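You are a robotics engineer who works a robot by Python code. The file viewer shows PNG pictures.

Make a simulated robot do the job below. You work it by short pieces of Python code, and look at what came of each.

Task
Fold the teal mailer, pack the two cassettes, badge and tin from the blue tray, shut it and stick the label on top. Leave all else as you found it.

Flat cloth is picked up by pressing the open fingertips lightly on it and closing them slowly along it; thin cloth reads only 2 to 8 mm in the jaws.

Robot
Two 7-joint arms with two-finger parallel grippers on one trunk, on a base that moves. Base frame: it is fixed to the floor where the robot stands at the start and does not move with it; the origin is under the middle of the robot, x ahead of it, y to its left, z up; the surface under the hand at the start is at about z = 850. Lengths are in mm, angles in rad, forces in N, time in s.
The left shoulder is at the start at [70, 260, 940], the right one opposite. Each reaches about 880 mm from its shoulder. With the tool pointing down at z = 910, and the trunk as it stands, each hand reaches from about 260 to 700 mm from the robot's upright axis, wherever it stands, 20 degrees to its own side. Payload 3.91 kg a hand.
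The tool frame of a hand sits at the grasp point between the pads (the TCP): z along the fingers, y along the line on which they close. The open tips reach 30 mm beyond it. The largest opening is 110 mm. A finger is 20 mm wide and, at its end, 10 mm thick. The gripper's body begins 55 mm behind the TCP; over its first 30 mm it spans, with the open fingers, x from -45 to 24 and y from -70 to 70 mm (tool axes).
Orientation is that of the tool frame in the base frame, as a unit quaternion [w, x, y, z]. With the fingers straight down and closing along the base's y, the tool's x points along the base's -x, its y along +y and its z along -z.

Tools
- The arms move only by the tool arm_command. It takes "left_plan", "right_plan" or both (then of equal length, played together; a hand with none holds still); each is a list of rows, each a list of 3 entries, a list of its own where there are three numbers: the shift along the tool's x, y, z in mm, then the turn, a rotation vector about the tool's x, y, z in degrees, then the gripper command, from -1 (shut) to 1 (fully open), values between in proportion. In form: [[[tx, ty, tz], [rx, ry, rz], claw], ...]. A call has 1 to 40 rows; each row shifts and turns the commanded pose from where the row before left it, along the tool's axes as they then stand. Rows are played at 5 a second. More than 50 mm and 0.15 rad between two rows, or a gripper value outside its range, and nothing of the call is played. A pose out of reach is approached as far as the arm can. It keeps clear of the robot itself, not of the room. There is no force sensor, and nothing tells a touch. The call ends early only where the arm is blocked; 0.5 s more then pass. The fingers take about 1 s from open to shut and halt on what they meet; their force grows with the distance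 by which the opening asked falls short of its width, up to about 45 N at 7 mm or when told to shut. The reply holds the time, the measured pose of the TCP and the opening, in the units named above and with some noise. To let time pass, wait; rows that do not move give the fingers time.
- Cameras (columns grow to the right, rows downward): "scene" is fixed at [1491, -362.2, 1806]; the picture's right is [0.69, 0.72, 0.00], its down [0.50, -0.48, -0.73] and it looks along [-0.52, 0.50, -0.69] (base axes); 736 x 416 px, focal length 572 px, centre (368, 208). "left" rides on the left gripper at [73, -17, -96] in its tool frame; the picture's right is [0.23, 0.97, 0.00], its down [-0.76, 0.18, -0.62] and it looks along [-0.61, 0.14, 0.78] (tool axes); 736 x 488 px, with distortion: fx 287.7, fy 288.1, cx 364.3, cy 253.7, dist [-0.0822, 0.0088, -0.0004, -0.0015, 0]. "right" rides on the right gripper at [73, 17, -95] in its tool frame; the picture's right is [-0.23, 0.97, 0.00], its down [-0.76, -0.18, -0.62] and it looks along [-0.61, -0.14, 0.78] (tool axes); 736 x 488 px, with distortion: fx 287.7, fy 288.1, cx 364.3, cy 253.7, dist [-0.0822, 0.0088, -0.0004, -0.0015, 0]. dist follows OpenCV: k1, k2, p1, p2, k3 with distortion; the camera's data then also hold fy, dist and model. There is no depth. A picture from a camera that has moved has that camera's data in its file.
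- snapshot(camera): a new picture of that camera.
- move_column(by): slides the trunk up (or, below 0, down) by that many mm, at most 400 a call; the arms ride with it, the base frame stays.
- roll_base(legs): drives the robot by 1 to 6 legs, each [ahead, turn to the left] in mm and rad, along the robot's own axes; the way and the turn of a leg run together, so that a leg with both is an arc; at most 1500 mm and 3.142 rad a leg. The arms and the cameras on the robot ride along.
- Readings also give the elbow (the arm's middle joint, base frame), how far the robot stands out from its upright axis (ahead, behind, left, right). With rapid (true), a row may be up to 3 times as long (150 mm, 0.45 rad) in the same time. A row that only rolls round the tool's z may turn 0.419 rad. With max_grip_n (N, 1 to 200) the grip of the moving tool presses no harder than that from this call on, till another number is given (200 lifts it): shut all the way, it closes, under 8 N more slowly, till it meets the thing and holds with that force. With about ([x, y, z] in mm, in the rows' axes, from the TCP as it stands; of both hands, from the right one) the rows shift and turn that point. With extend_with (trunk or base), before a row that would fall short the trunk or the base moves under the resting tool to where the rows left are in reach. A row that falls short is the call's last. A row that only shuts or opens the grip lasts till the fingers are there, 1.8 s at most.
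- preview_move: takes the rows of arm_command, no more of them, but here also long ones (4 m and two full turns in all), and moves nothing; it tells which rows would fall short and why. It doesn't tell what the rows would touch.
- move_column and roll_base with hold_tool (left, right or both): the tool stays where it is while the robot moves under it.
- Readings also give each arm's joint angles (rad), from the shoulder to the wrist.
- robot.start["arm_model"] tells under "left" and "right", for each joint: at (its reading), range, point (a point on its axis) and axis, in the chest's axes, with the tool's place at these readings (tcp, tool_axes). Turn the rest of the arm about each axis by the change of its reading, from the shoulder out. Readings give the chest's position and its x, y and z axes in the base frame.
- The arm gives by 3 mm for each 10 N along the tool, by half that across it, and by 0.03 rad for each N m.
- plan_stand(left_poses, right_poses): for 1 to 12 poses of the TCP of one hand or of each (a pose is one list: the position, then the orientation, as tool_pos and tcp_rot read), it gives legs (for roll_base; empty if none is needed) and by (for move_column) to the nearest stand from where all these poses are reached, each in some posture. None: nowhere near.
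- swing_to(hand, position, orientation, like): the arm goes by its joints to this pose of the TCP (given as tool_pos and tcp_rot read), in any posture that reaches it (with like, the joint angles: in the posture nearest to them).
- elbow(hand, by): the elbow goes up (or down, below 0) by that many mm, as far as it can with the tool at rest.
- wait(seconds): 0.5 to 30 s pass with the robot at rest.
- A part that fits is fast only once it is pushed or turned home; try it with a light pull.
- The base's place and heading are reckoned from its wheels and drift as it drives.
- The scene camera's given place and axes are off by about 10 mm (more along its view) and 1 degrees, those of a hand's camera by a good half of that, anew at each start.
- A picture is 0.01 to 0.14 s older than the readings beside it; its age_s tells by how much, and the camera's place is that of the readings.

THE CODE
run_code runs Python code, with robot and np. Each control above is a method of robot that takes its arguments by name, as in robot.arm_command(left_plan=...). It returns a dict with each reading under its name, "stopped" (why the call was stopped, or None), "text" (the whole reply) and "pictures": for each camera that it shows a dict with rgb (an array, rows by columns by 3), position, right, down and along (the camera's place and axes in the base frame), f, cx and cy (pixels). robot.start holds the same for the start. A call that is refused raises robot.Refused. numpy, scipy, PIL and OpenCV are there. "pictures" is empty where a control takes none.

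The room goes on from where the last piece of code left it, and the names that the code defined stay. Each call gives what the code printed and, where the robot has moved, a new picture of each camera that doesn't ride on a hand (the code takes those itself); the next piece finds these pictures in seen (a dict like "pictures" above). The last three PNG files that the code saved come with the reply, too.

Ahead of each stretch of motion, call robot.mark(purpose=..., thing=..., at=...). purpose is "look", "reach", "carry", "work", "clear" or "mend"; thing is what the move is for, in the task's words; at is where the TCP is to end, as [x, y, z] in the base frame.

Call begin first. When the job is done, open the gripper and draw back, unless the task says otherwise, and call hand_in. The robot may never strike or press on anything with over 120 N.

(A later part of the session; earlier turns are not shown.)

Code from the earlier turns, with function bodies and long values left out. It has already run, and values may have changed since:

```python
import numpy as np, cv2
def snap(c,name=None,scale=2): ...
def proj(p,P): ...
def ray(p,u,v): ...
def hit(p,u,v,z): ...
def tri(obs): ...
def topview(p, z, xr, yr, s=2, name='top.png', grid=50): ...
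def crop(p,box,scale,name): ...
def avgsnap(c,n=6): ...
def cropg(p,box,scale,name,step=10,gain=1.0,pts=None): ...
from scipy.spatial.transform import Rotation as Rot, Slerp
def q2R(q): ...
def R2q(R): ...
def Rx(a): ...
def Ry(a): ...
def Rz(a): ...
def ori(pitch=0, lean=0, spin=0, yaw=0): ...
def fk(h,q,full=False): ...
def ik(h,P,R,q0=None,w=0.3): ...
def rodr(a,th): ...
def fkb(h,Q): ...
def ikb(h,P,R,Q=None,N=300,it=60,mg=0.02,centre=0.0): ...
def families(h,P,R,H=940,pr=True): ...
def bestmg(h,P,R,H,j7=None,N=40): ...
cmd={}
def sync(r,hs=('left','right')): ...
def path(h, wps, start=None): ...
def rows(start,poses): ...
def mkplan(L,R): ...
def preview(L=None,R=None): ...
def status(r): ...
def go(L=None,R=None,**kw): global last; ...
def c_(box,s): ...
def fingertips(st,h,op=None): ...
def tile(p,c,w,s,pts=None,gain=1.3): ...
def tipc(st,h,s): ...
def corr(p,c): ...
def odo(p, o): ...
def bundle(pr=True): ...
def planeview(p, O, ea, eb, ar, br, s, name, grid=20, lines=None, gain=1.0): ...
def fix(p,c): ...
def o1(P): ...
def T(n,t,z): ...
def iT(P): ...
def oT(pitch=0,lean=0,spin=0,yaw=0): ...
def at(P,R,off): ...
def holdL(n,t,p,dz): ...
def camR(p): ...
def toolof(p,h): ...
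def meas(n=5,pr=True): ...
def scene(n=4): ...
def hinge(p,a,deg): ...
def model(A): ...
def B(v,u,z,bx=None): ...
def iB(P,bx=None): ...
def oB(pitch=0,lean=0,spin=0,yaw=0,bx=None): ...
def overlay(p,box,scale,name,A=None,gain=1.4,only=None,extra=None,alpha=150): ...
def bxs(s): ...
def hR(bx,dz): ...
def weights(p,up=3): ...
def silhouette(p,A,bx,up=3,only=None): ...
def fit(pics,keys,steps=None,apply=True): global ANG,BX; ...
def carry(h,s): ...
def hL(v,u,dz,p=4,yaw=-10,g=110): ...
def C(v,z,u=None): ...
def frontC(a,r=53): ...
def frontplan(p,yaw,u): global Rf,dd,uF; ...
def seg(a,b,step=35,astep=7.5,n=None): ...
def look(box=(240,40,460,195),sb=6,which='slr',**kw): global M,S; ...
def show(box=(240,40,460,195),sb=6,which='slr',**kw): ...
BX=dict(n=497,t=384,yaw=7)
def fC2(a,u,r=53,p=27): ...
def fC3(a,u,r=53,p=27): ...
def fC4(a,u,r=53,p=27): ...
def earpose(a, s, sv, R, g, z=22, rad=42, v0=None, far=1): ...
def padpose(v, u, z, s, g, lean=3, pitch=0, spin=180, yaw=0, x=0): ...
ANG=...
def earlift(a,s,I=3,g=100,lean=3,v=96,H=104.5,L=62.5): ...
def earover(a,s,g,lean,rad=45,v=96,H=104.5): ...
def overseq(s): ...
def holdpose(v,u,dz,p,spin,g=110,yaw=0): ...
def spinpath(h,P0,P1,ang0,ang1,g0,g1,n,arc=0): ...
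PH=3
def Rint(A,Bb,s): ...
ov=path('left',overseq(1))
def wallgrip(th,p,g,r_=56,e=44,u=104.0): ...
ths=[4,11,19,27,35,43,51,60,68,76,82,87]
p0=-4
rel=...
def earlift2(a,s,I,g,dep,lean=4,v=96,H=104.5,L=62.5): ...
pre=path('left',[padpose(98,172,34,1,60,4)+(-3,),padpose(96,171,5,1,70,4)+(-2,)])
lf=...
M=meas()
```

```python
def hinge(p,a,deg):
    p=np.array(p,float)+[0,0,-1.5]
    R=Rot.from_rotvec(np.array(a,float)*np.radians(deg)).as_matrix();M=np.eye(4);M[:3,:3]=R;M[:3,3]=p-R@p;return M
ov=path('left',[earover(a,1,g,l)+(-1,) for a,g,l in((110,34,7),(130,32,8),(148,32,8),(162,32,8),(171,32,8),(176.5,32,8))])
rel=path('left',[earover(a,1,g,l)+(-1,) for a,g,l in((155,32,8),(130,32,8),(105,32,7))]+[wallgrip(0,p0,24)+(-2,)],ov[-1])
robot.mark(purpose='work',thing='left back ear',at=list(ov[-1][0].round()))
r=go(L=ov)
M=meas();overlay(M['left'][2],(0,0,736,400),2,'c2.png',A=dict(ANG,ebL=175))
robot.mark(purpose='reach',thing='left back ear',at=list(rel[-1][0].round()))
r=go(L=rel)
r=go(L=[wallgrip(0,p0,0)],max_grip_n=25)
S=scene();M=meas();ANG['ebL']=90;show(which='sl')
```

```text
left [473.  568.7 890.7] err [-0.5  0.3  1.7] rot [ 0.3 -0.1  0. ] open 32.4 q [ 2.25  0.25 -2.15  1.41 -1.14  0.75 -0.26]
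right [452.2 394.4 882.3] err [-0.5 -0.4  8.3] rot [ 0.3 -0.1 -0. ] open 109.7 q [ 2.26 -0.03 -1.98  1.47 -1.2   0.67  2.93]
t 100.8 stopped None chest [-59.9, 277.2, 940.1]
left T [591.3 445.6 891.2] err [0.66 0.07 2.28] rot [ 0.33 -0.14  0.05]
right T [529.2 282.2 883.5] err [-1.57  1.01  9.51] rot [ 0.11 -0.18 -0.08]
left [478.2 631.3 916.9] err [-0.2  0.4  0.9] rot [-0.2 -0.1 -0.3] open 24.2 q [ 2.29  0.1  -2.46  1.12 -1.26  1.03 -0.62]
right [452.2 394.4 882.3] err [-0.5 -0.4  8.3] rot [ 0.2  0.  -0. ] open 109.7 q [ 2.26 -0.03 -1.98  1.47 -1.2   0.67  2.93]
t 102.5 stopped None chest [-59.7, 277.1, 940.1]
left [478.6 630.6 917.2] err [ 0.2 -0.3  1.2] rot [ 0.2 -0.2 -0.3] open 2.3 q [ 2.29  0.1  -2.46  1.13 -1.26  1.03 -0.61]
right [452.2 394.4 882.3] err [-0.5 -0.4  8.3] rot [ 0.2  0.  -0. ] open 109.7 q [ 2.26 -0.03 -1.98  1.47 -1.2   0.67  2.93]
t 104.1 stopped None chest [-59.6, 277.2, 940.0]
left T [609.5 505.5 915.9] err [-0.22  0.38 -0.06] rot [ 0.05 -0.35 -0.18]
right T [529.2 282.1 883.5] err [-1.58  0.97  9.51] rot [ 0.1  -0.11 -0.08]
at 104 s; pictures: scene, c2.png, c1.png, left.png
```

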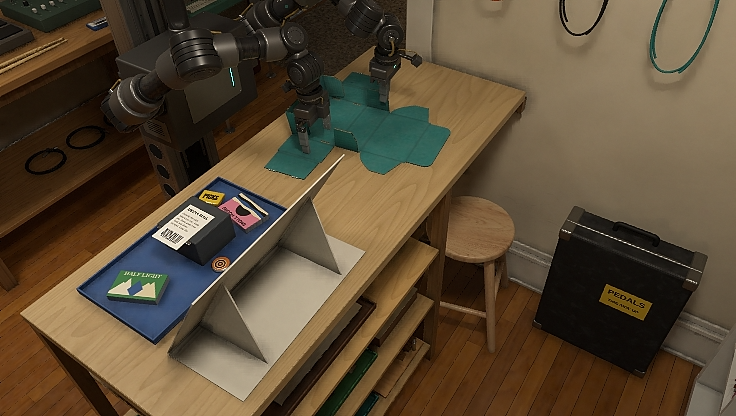

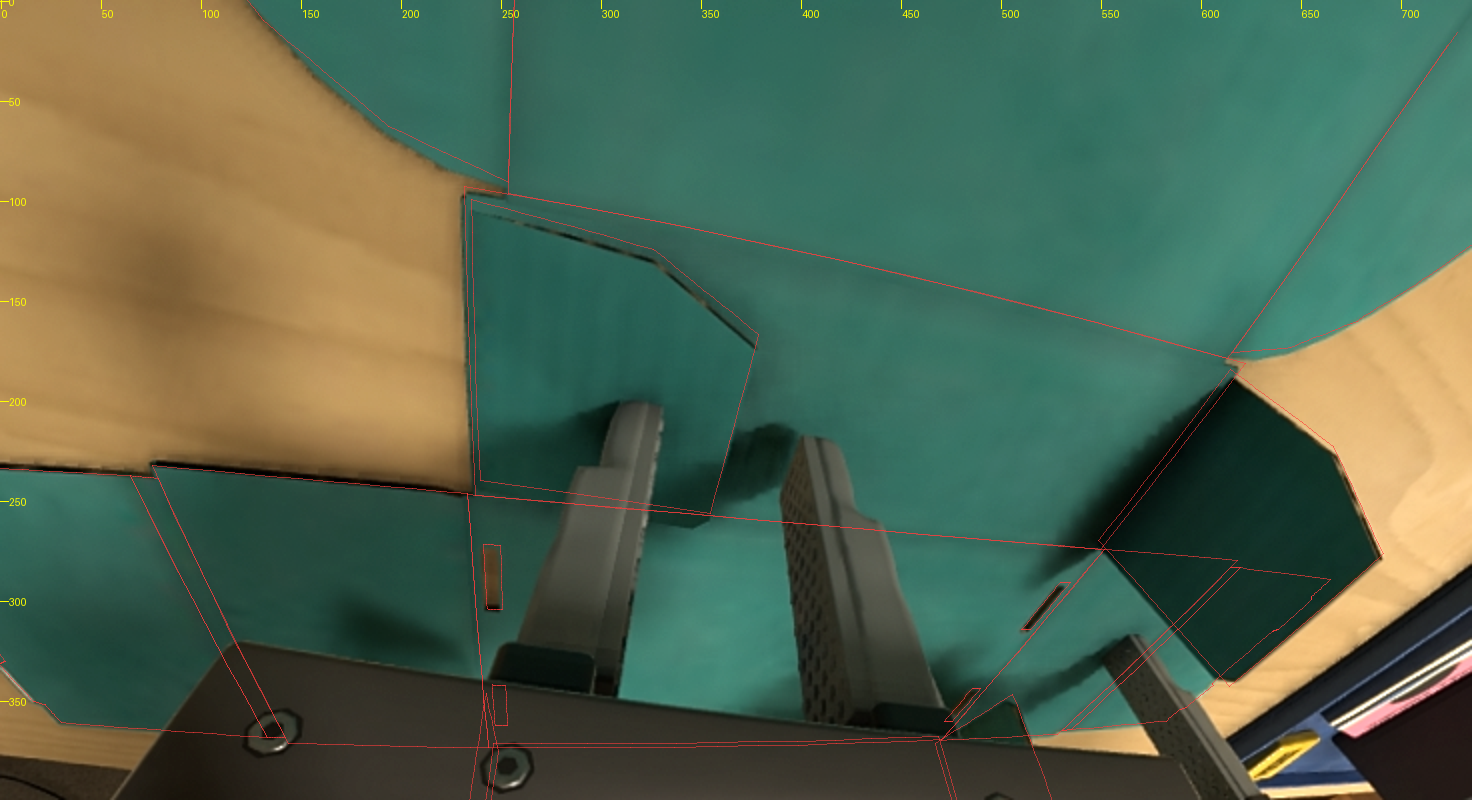

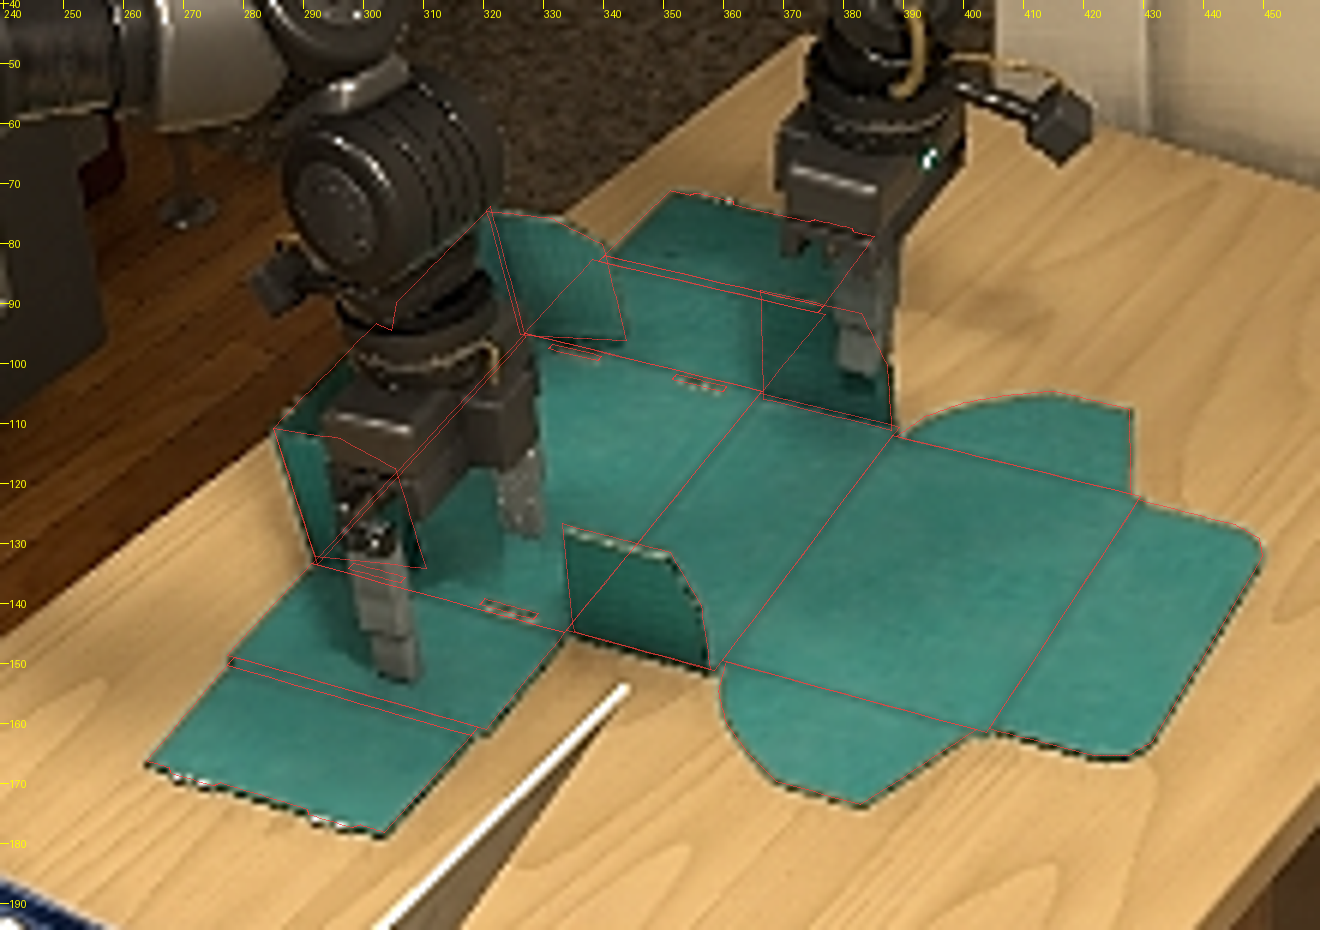

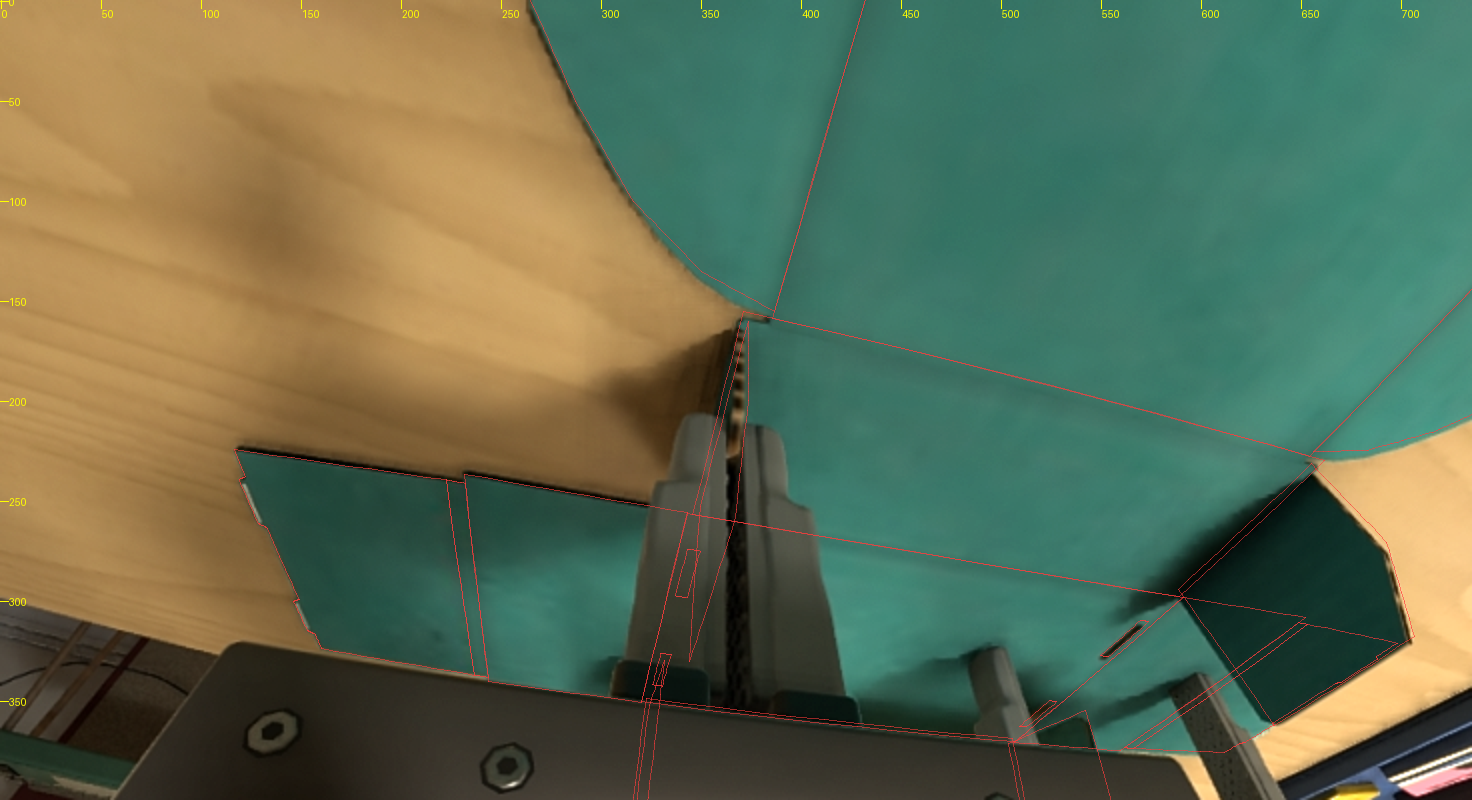

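```python
up=path('left',[wallgrip(t,min(42,t+p0),0)+(-1,) for t in (3,9,16,23,31,39,46,54,62,70,78)])
robot.mark(purpose='work',thing='back wall of the mailer',at=list(wallgrip(87,42,0)[0].round()))
r=go(L=up)
S=scene();M=meas();ANG.update(back=75,lid=0);fit([S],['n','t','yaw','back','lid']);show(box=(240,10,460,195),sb=5)
```

```text
left [385.2 593.9 936.1] err [1.4 1.4 5.3] rot [ 0.7 -1.6  1. ] open 2.5 q [ 2.56  0.37 -2.09  2.29 -1.2  -0.08  0.38]
right [449.6 392.9 882.8] err [-3.1 -1.9  8.8] rot [-0.   0.1  1.3] open 110.0 q [ 2.26 -0.03 -1.98  1.48 -1.2   0.68  2.91]
t 106.8 stopped None chest [-60.0, 277.3, 940.4]
left T [510.3 491.8 935. ] err [1.48 2.51 4.17] rot [ 0.25 -1.71  0.85]
right T [528.6 281.  883.6] err [-2.16 -0.2   9.65] rot [0.02 0.09 1.18]
{'n': np.float64(495.8), 't': np.float64(378.5), 'yaw': np.float64(12.2), 'back': np.float64(105.2), 'lid': np.float64(26.8)}
at 107 s; pictures: scene, c1.png, left.png, right.png
```

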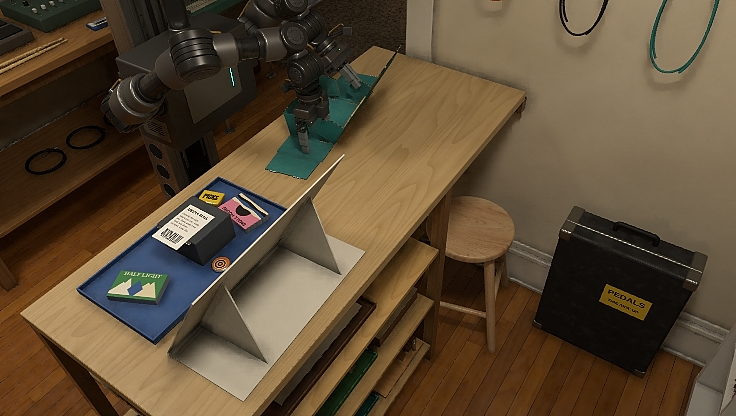

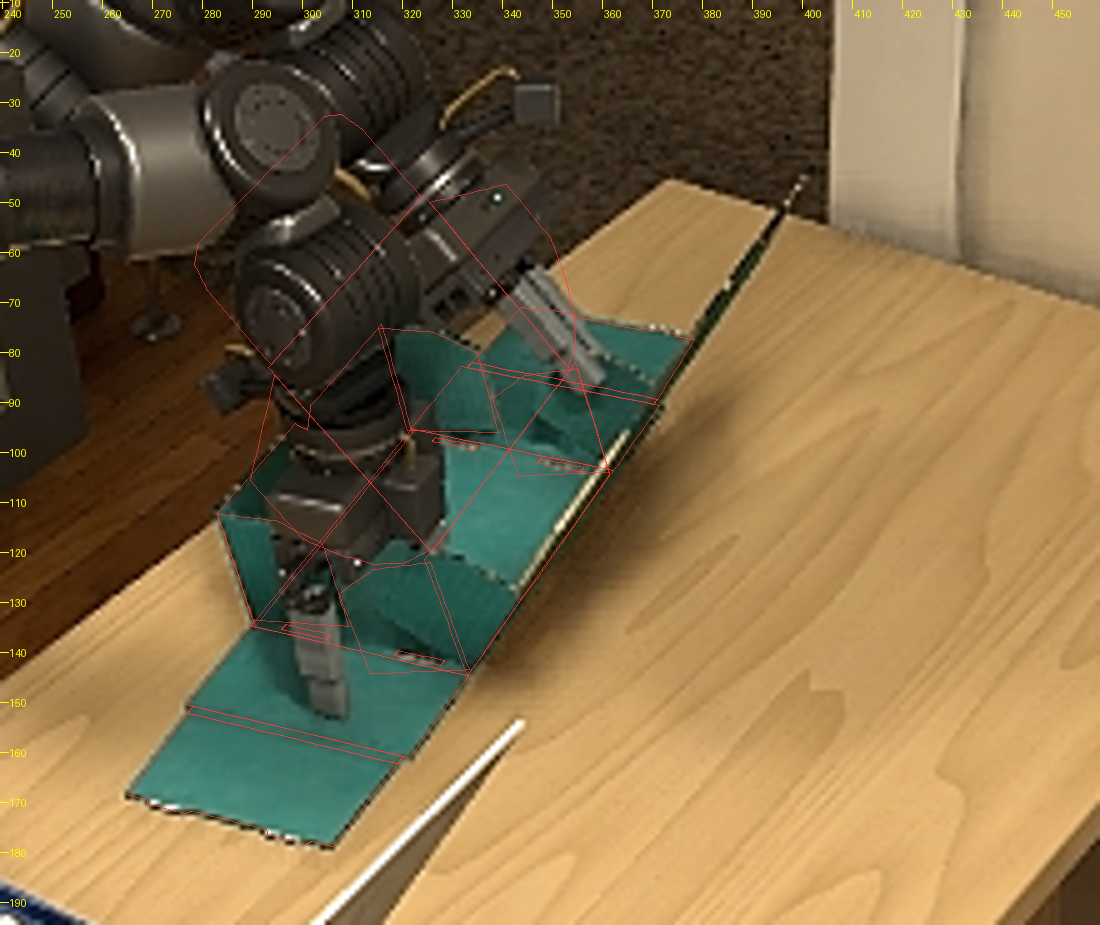

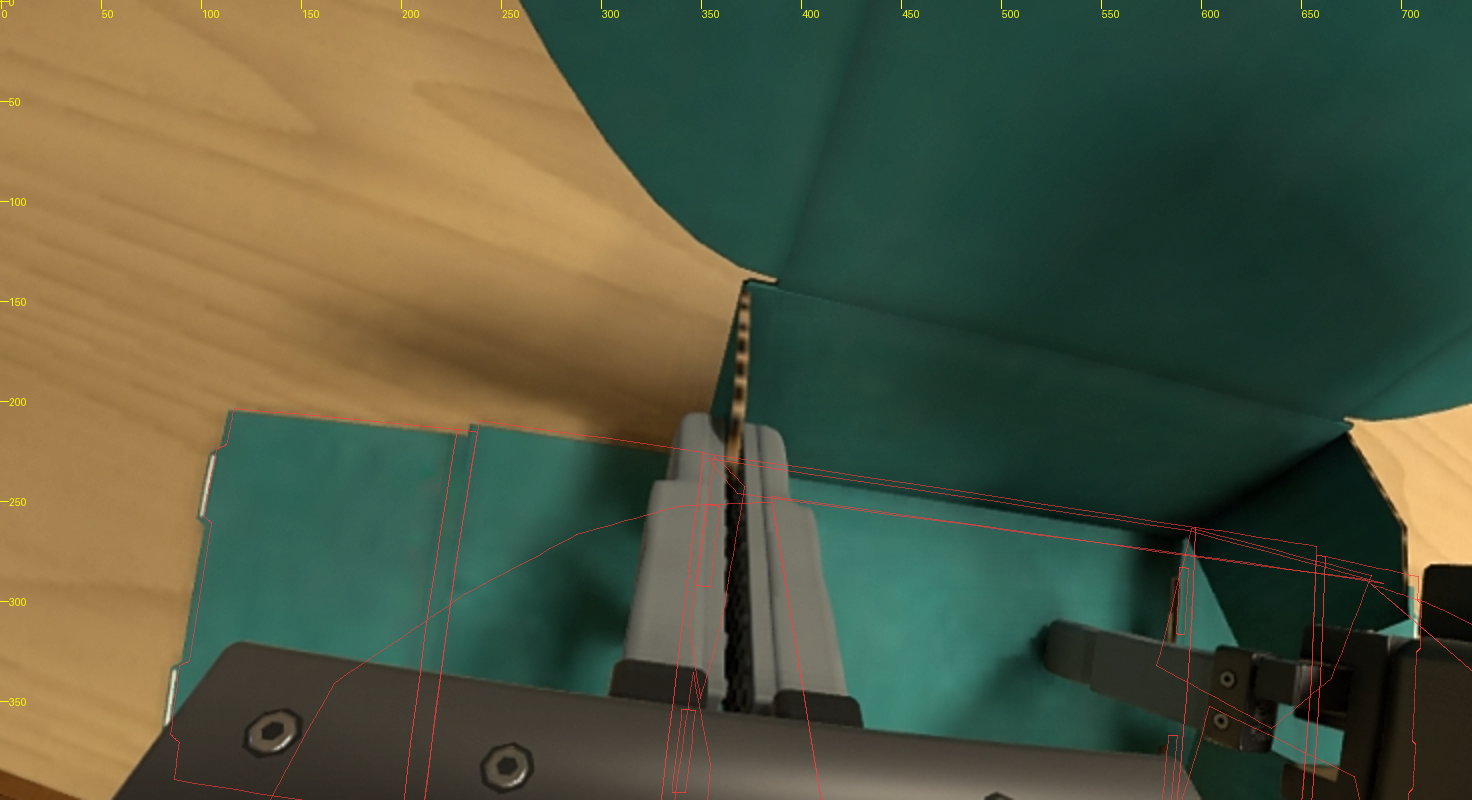

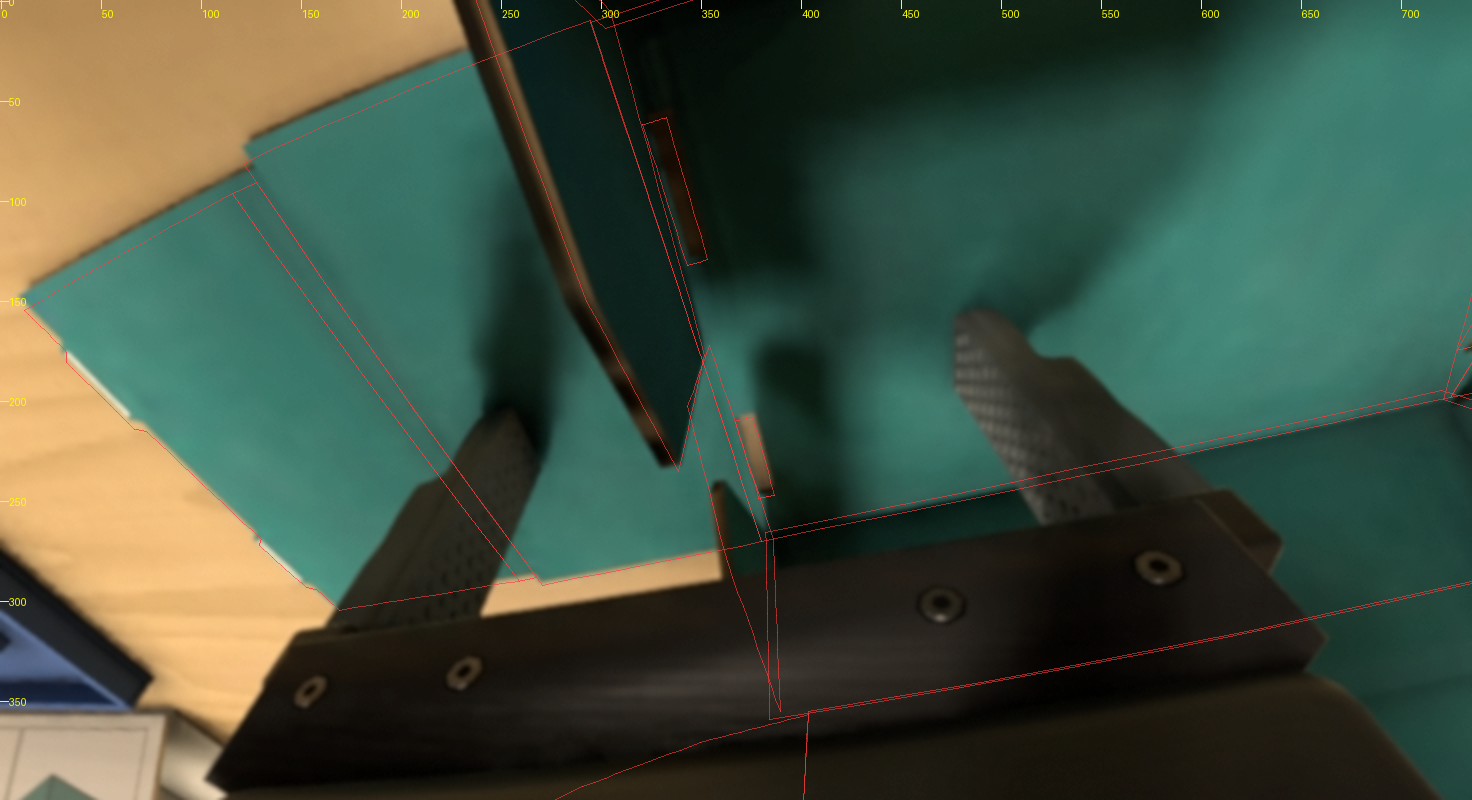

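```python
ANG.update(back=56,lid=0);fit([S,M['left'][2]],['back','lid'])
print('pivot',iB(M['left'][0]+M['left'][1]@[0,0,20]).round(1),'cmd',iB(cmd['left'][0]+cmd['left'][1]@[0,0,20]).round(1))
for s in(-1,1): print('right tips',iB(M['right'][0]+M['right'][1]@[0,s*60,30]).round(1))
show(box=(240,10,460,195),sb=5,which='sl')
```

```text
{'back': np.float64(67.1), 'lid': np.float64(-9.6)}
pivot [ 52.  107.1  67. ] cmd [ 49.5 104.8  62.4]
right tips [  10.7 -162.2    0.1]
right tips [ 15.1 -42.3   0.2]
at 107 s; pictures: c1.png, left.png
```

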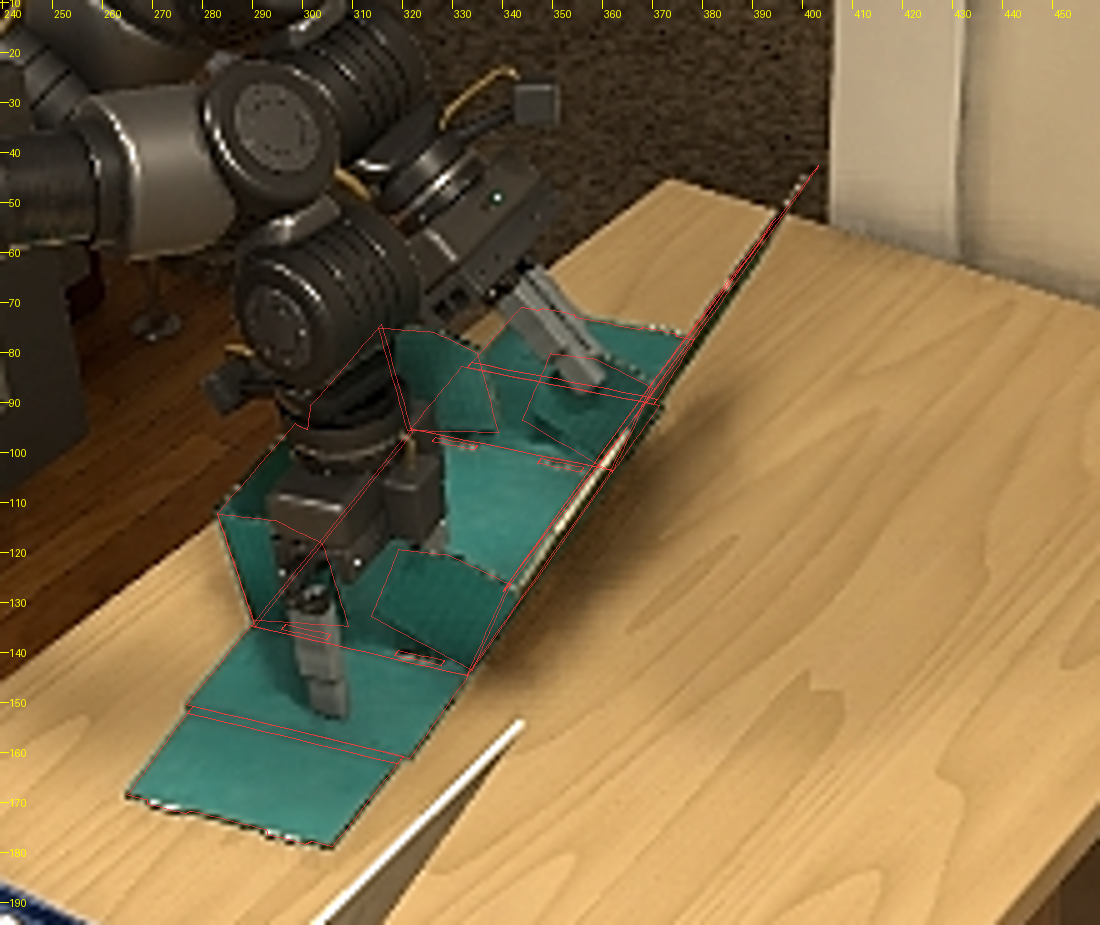

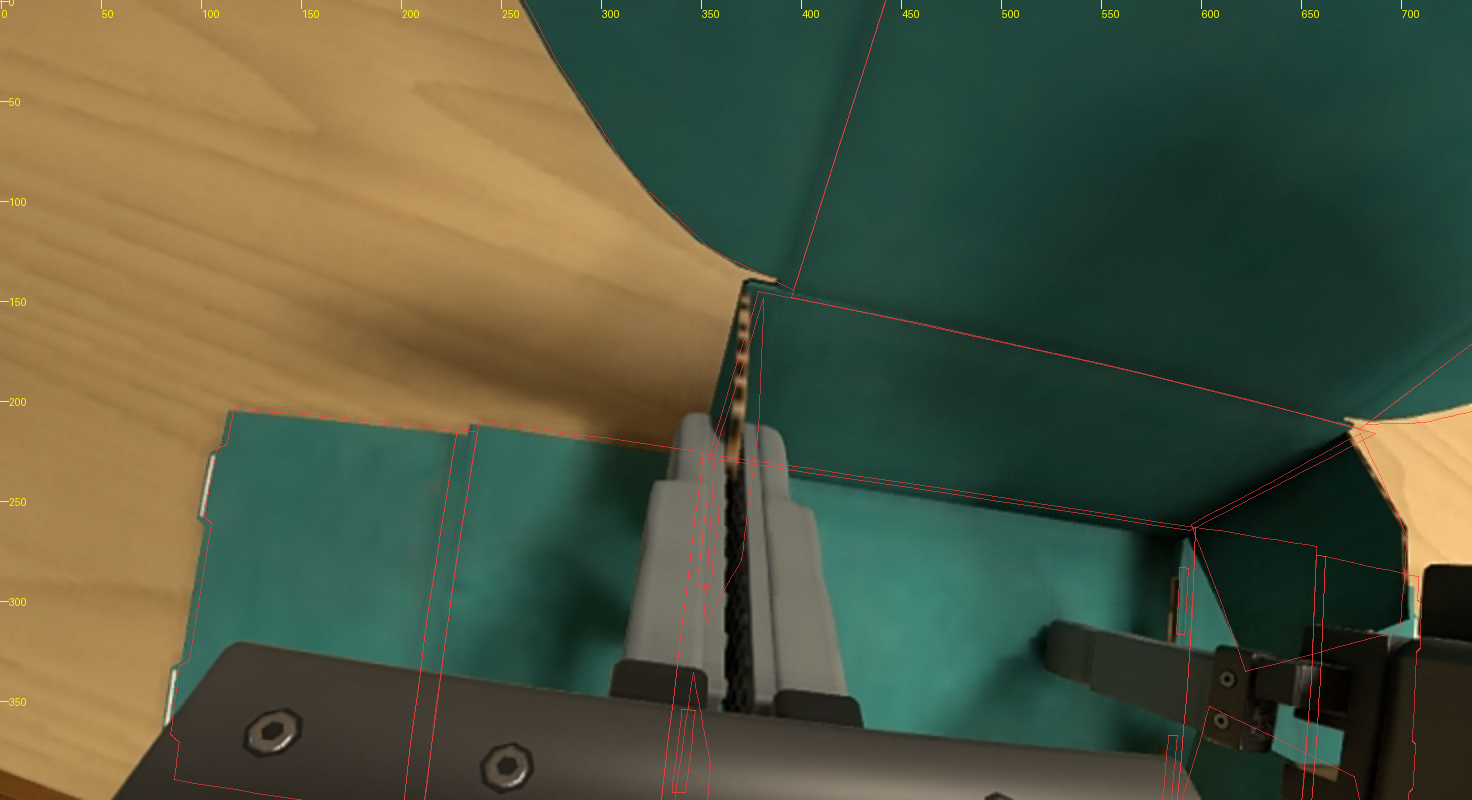

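```python
BX.update(n=495.5,t=379.2)
up=path('left',[wallgrip(t,p,0,u=105)+(-1,) for t,p in ((66,42),(67,42),(72,42.5),(77,43),(82,43),(86,43),(88,43))])
r=go(L=up,max_grip_n=9)
S=scene();M=meas();ANG.update(back=86,lid=0);fit([S,M['left'][2]],['n','t','yaw','back','lid']);show(box=(240,0,460,195),sb=5)
print('pivot',iB(M['left'][0]+M['left'][1]@[0,0,20]).round(1))
```

```text
left [361.7 584.  925.1] err [0.9 2.2 1. ] rot [ 0.4 -0.9  0.2] open 2.9 q [ 2.59  0.31 -2.09  2.38 -1.21 -0.08  0.56]
right [449.5 393.3 882.8] err [-3.2 -1.5  8.8] rot [0.2 0.2 1.4] open 110.0 q [ 2.26 -0.03 -1.98  1.48 -1.2   0.68  2.91]
t 108.6 stopped None chest [-60.2, 277.8, 941.0]
left T [486.4 486.1 926.2] err [2.33 1.96 2.07] rot [ 0.07 -0.8   0.24]
right T [528.4 281.9 883.7] err [-2.4   0.74  9.7 ] rot [0.04 0.19 1.45]
{'n': np.float64(492.0), 't': np.float64(380.9), 'yaw': np.float64(12.7), 'back': np.float64(79.0), 'lid': np.float64(-2.6)}
pivot [ 31.4 103.9  58.3]
at 109 s; pictures: scene, c1.png, left.png, right.png
```

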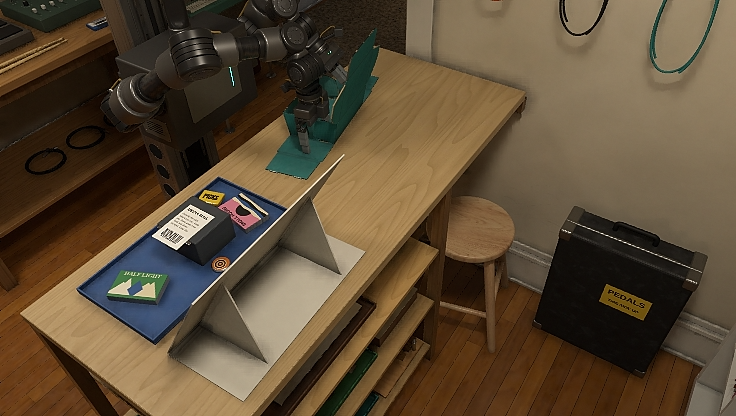

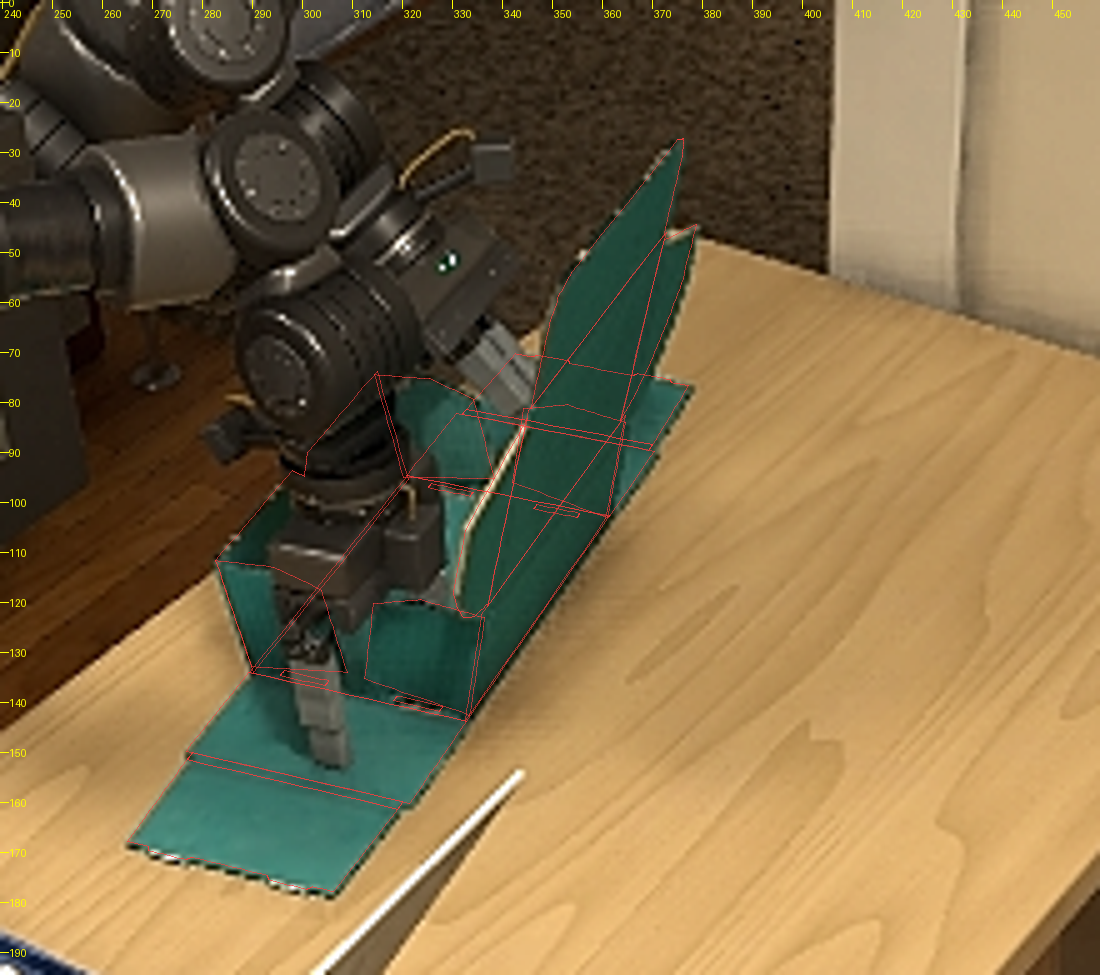

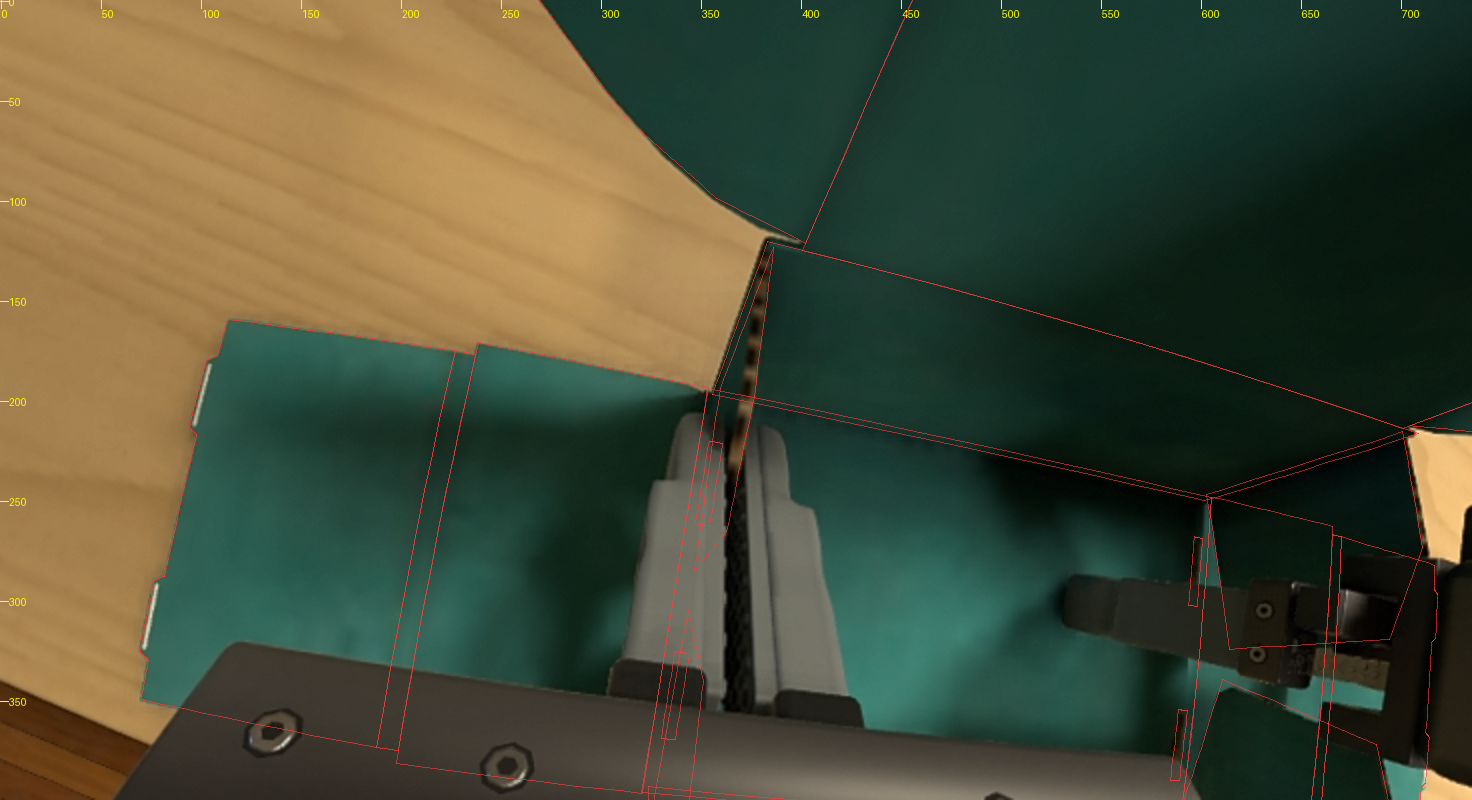

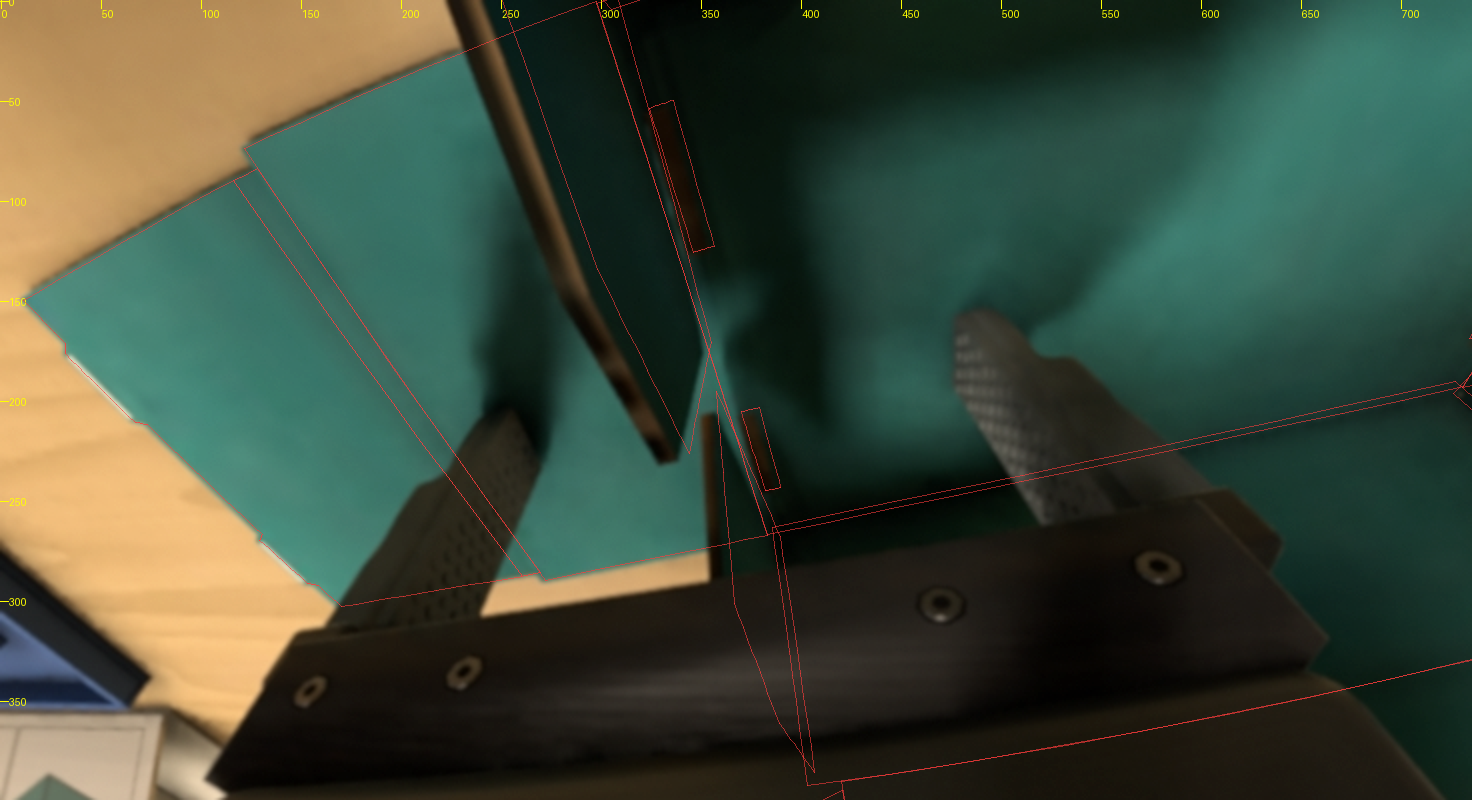

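```python
BX.update(n=492.8,t=380.2)
P0=iB(cmd['left'][0])
up=path('left',[(B(*(P0+[-3.5,0,-4.5])),None,0,-1),(B(*(P0+[-6.5,0,-9])),None,0,-1)])
r=go(L=up)
S=scene();M=meas();ANG.update(back=86,lid=-2);fit([S,M['left'][2]],['n','t','yaw','back','lid']);show(box=(240,0,460,195),sb=5)
print('pivot',iB(M['left'][0]+M['left'][1]@[0,0,20]).round(1),'right',iB(M['right'][0]).round(1))
```

```text
left [354.6 579.7 918.5] err [-0.4  0.8  3.4] rot [ 0.3 -1.   0.3] open 2.9 q [ 2.58  0.29 -2.09  2.41 -1.21 -0.09  0.61]
right [449.4 393.3 882.9] err [-3.3 -1.5  8.9] rot [ 0.1 -0.   1.5] open 110.0 q [ 2.26 -0.03 -1.98  1.48 -1.2   0.67  2.91]
t 109.5 stopped None chest [-60.9, 276.3, 941.7]
left T [477.2 483.4 919.2] err [-0.48  0.64  4.02] rot [ 0.05 -0.95  0.23]
right T [527.6 281.7 883.1] err [-3.16  0.56  9.1 ] rot [ 0.16 -0.03  1.44]
{'n': np.float64(492.2), 't': np.float64(380.4), 'yaw': np.float64(12.9), 'back': np.float64(86.9), 'lid': np.float64(-2.9)}
pivot [ 22.3 103.6  51.2] right [  12.5 -104.1   29.6]
at 110 s; pictures: scene, c1.png, left.png, right.png
```

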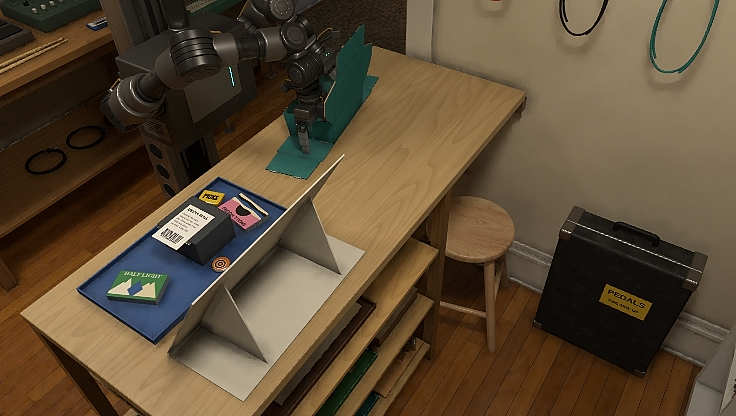

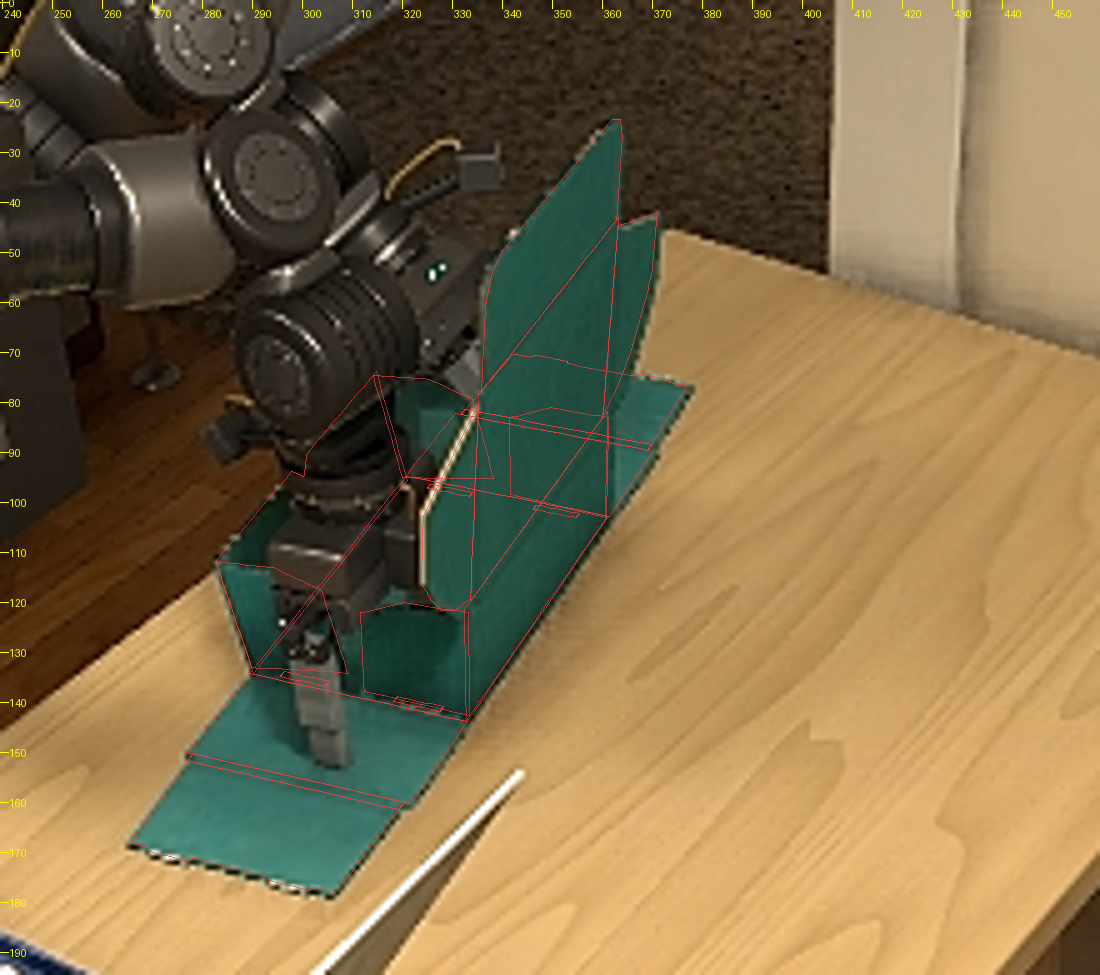

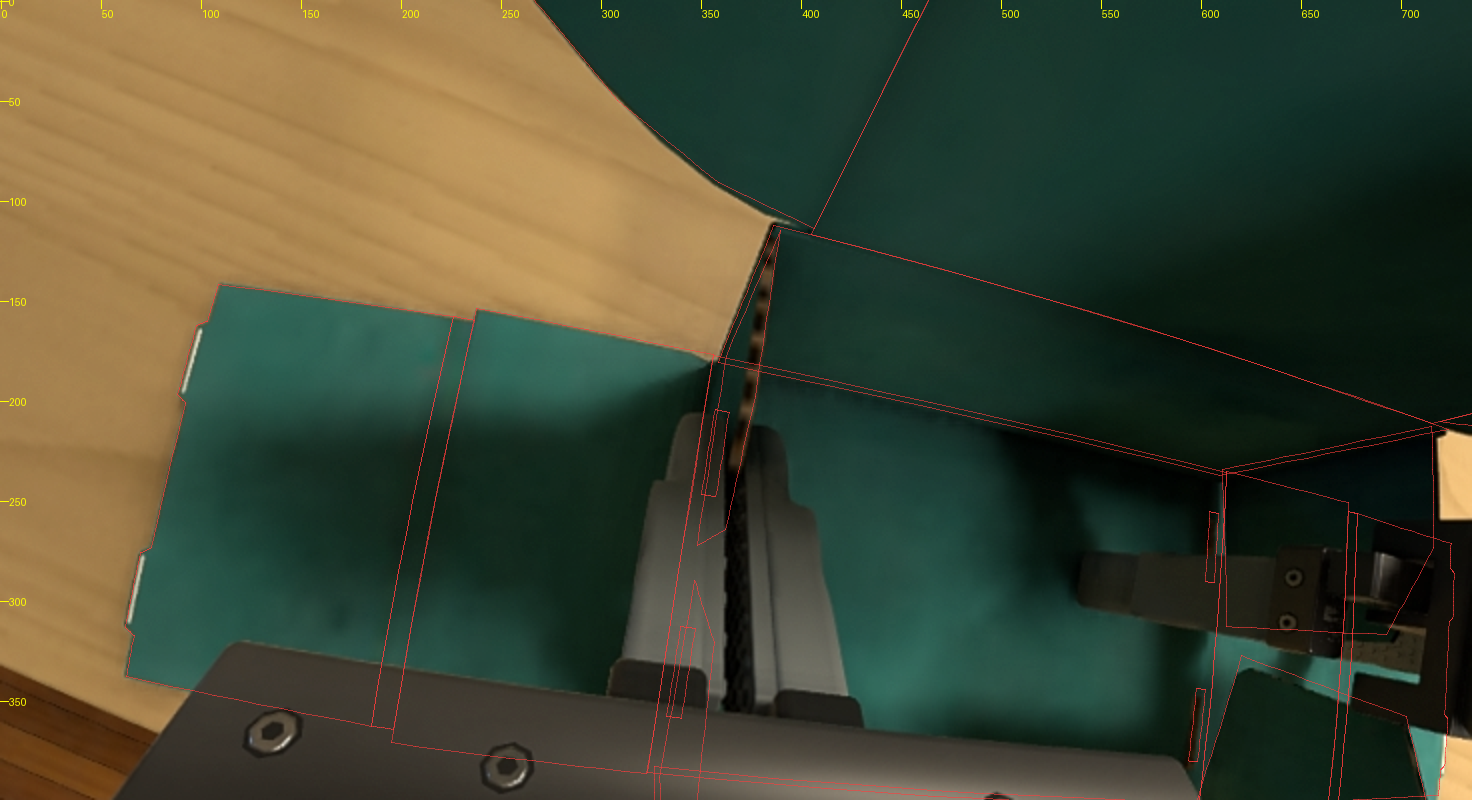

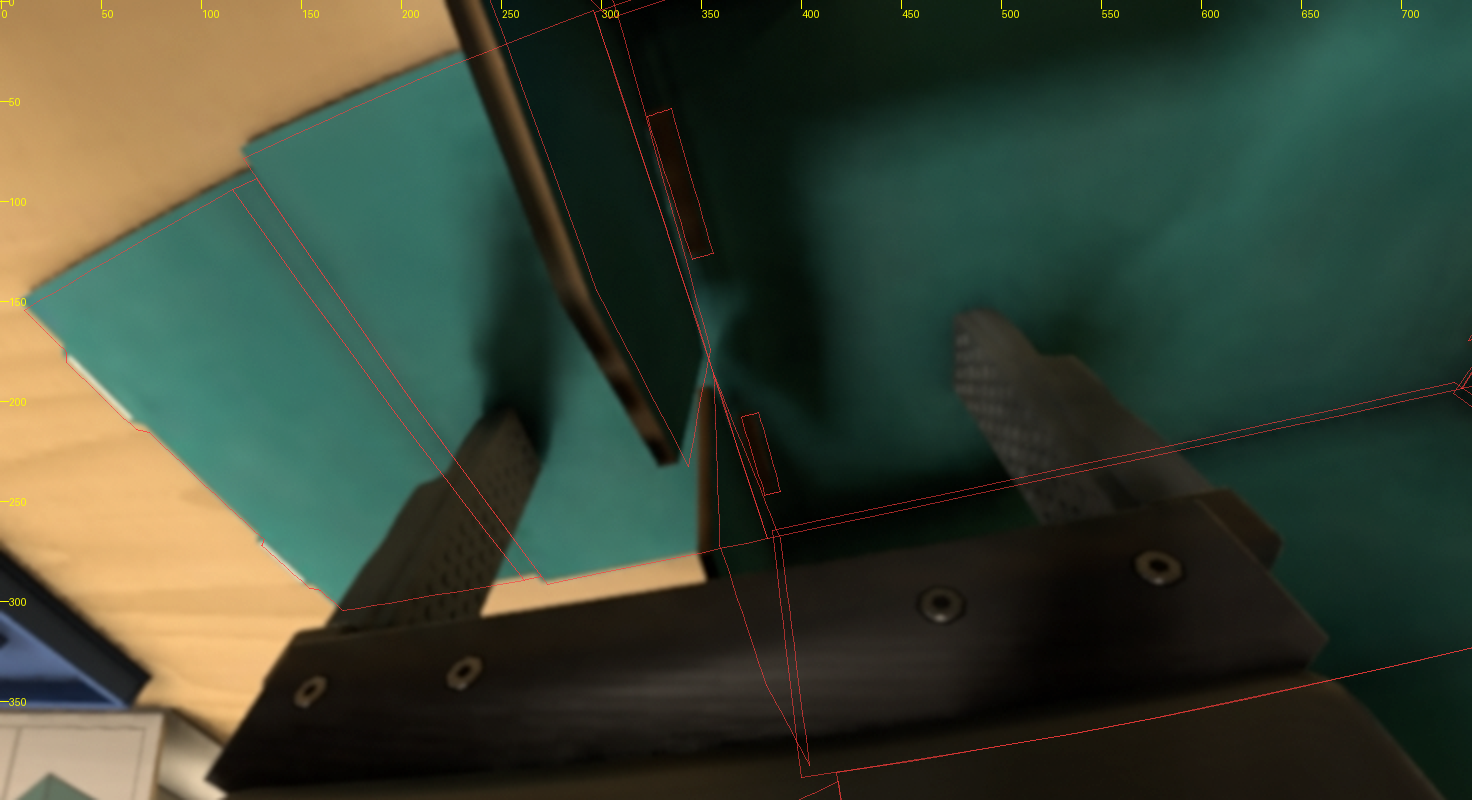

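```python
robot.mark(purpose='work',thing='right back ear',at=list(holdpose(15,-104.5,-9,PH,0)[0].round()))
pR=path('right',[holdpose(15,-104.5,-5.5,PH,0,100)+(-1,),holdpose(15,-104.5,-5.5,PH,0,14)+(-5,)])
pR+=[holdpose(15,-104.5,-5.5,PH,0,0)]*2
pR+=path('right',[holdpose(15,-104.5,-10,PH,0,0)+(-1,)],pR[-1])
r=go(R=pR,max_grip_n=200)
S=scene();M=meas();fit([S,M['left'][2]],['n','t','yaw','back','lid']);show(box=(240,0,460,195),sb=5)
```

```text
left [355.8 577.6 917.8] err [ 0.8 -1.3  2.7] rot [ 0.2 -0.6  0. ] open 2.1 q [ 2.58  0.3  -2.09  2.41 -1.21 -0.09  0.6 ]
right [448.9 393.5 882.5] err [-1.6 -1.2  8.5] rot [ 0.1 -0.3 -1. ] open 2.4 q [ 2.27 -0.03 -1.99  1.49 -1.17  0.67  2.9 ]
t 112.9 stopped None chest [-60.8, 276.0, 941.8]
left T [477.  482.5 918.8] err [-0.66 -0.27  3.63] rot [ 0.07 -0.68  0.13]
right T [527.8 279.  883.3] err [-0.82 -2.52  9.35] rot [ 0.08 -0.34 -1.08]
{'n': np.float64(491.5), 't': np.float64(379.1), 'yaw': np.float64(12.5), 'back': np.float64(87.4), 'lid': np.float64(-2.8)}
at 113 s; pictures: scene, c1.png, left.png, right.png
```

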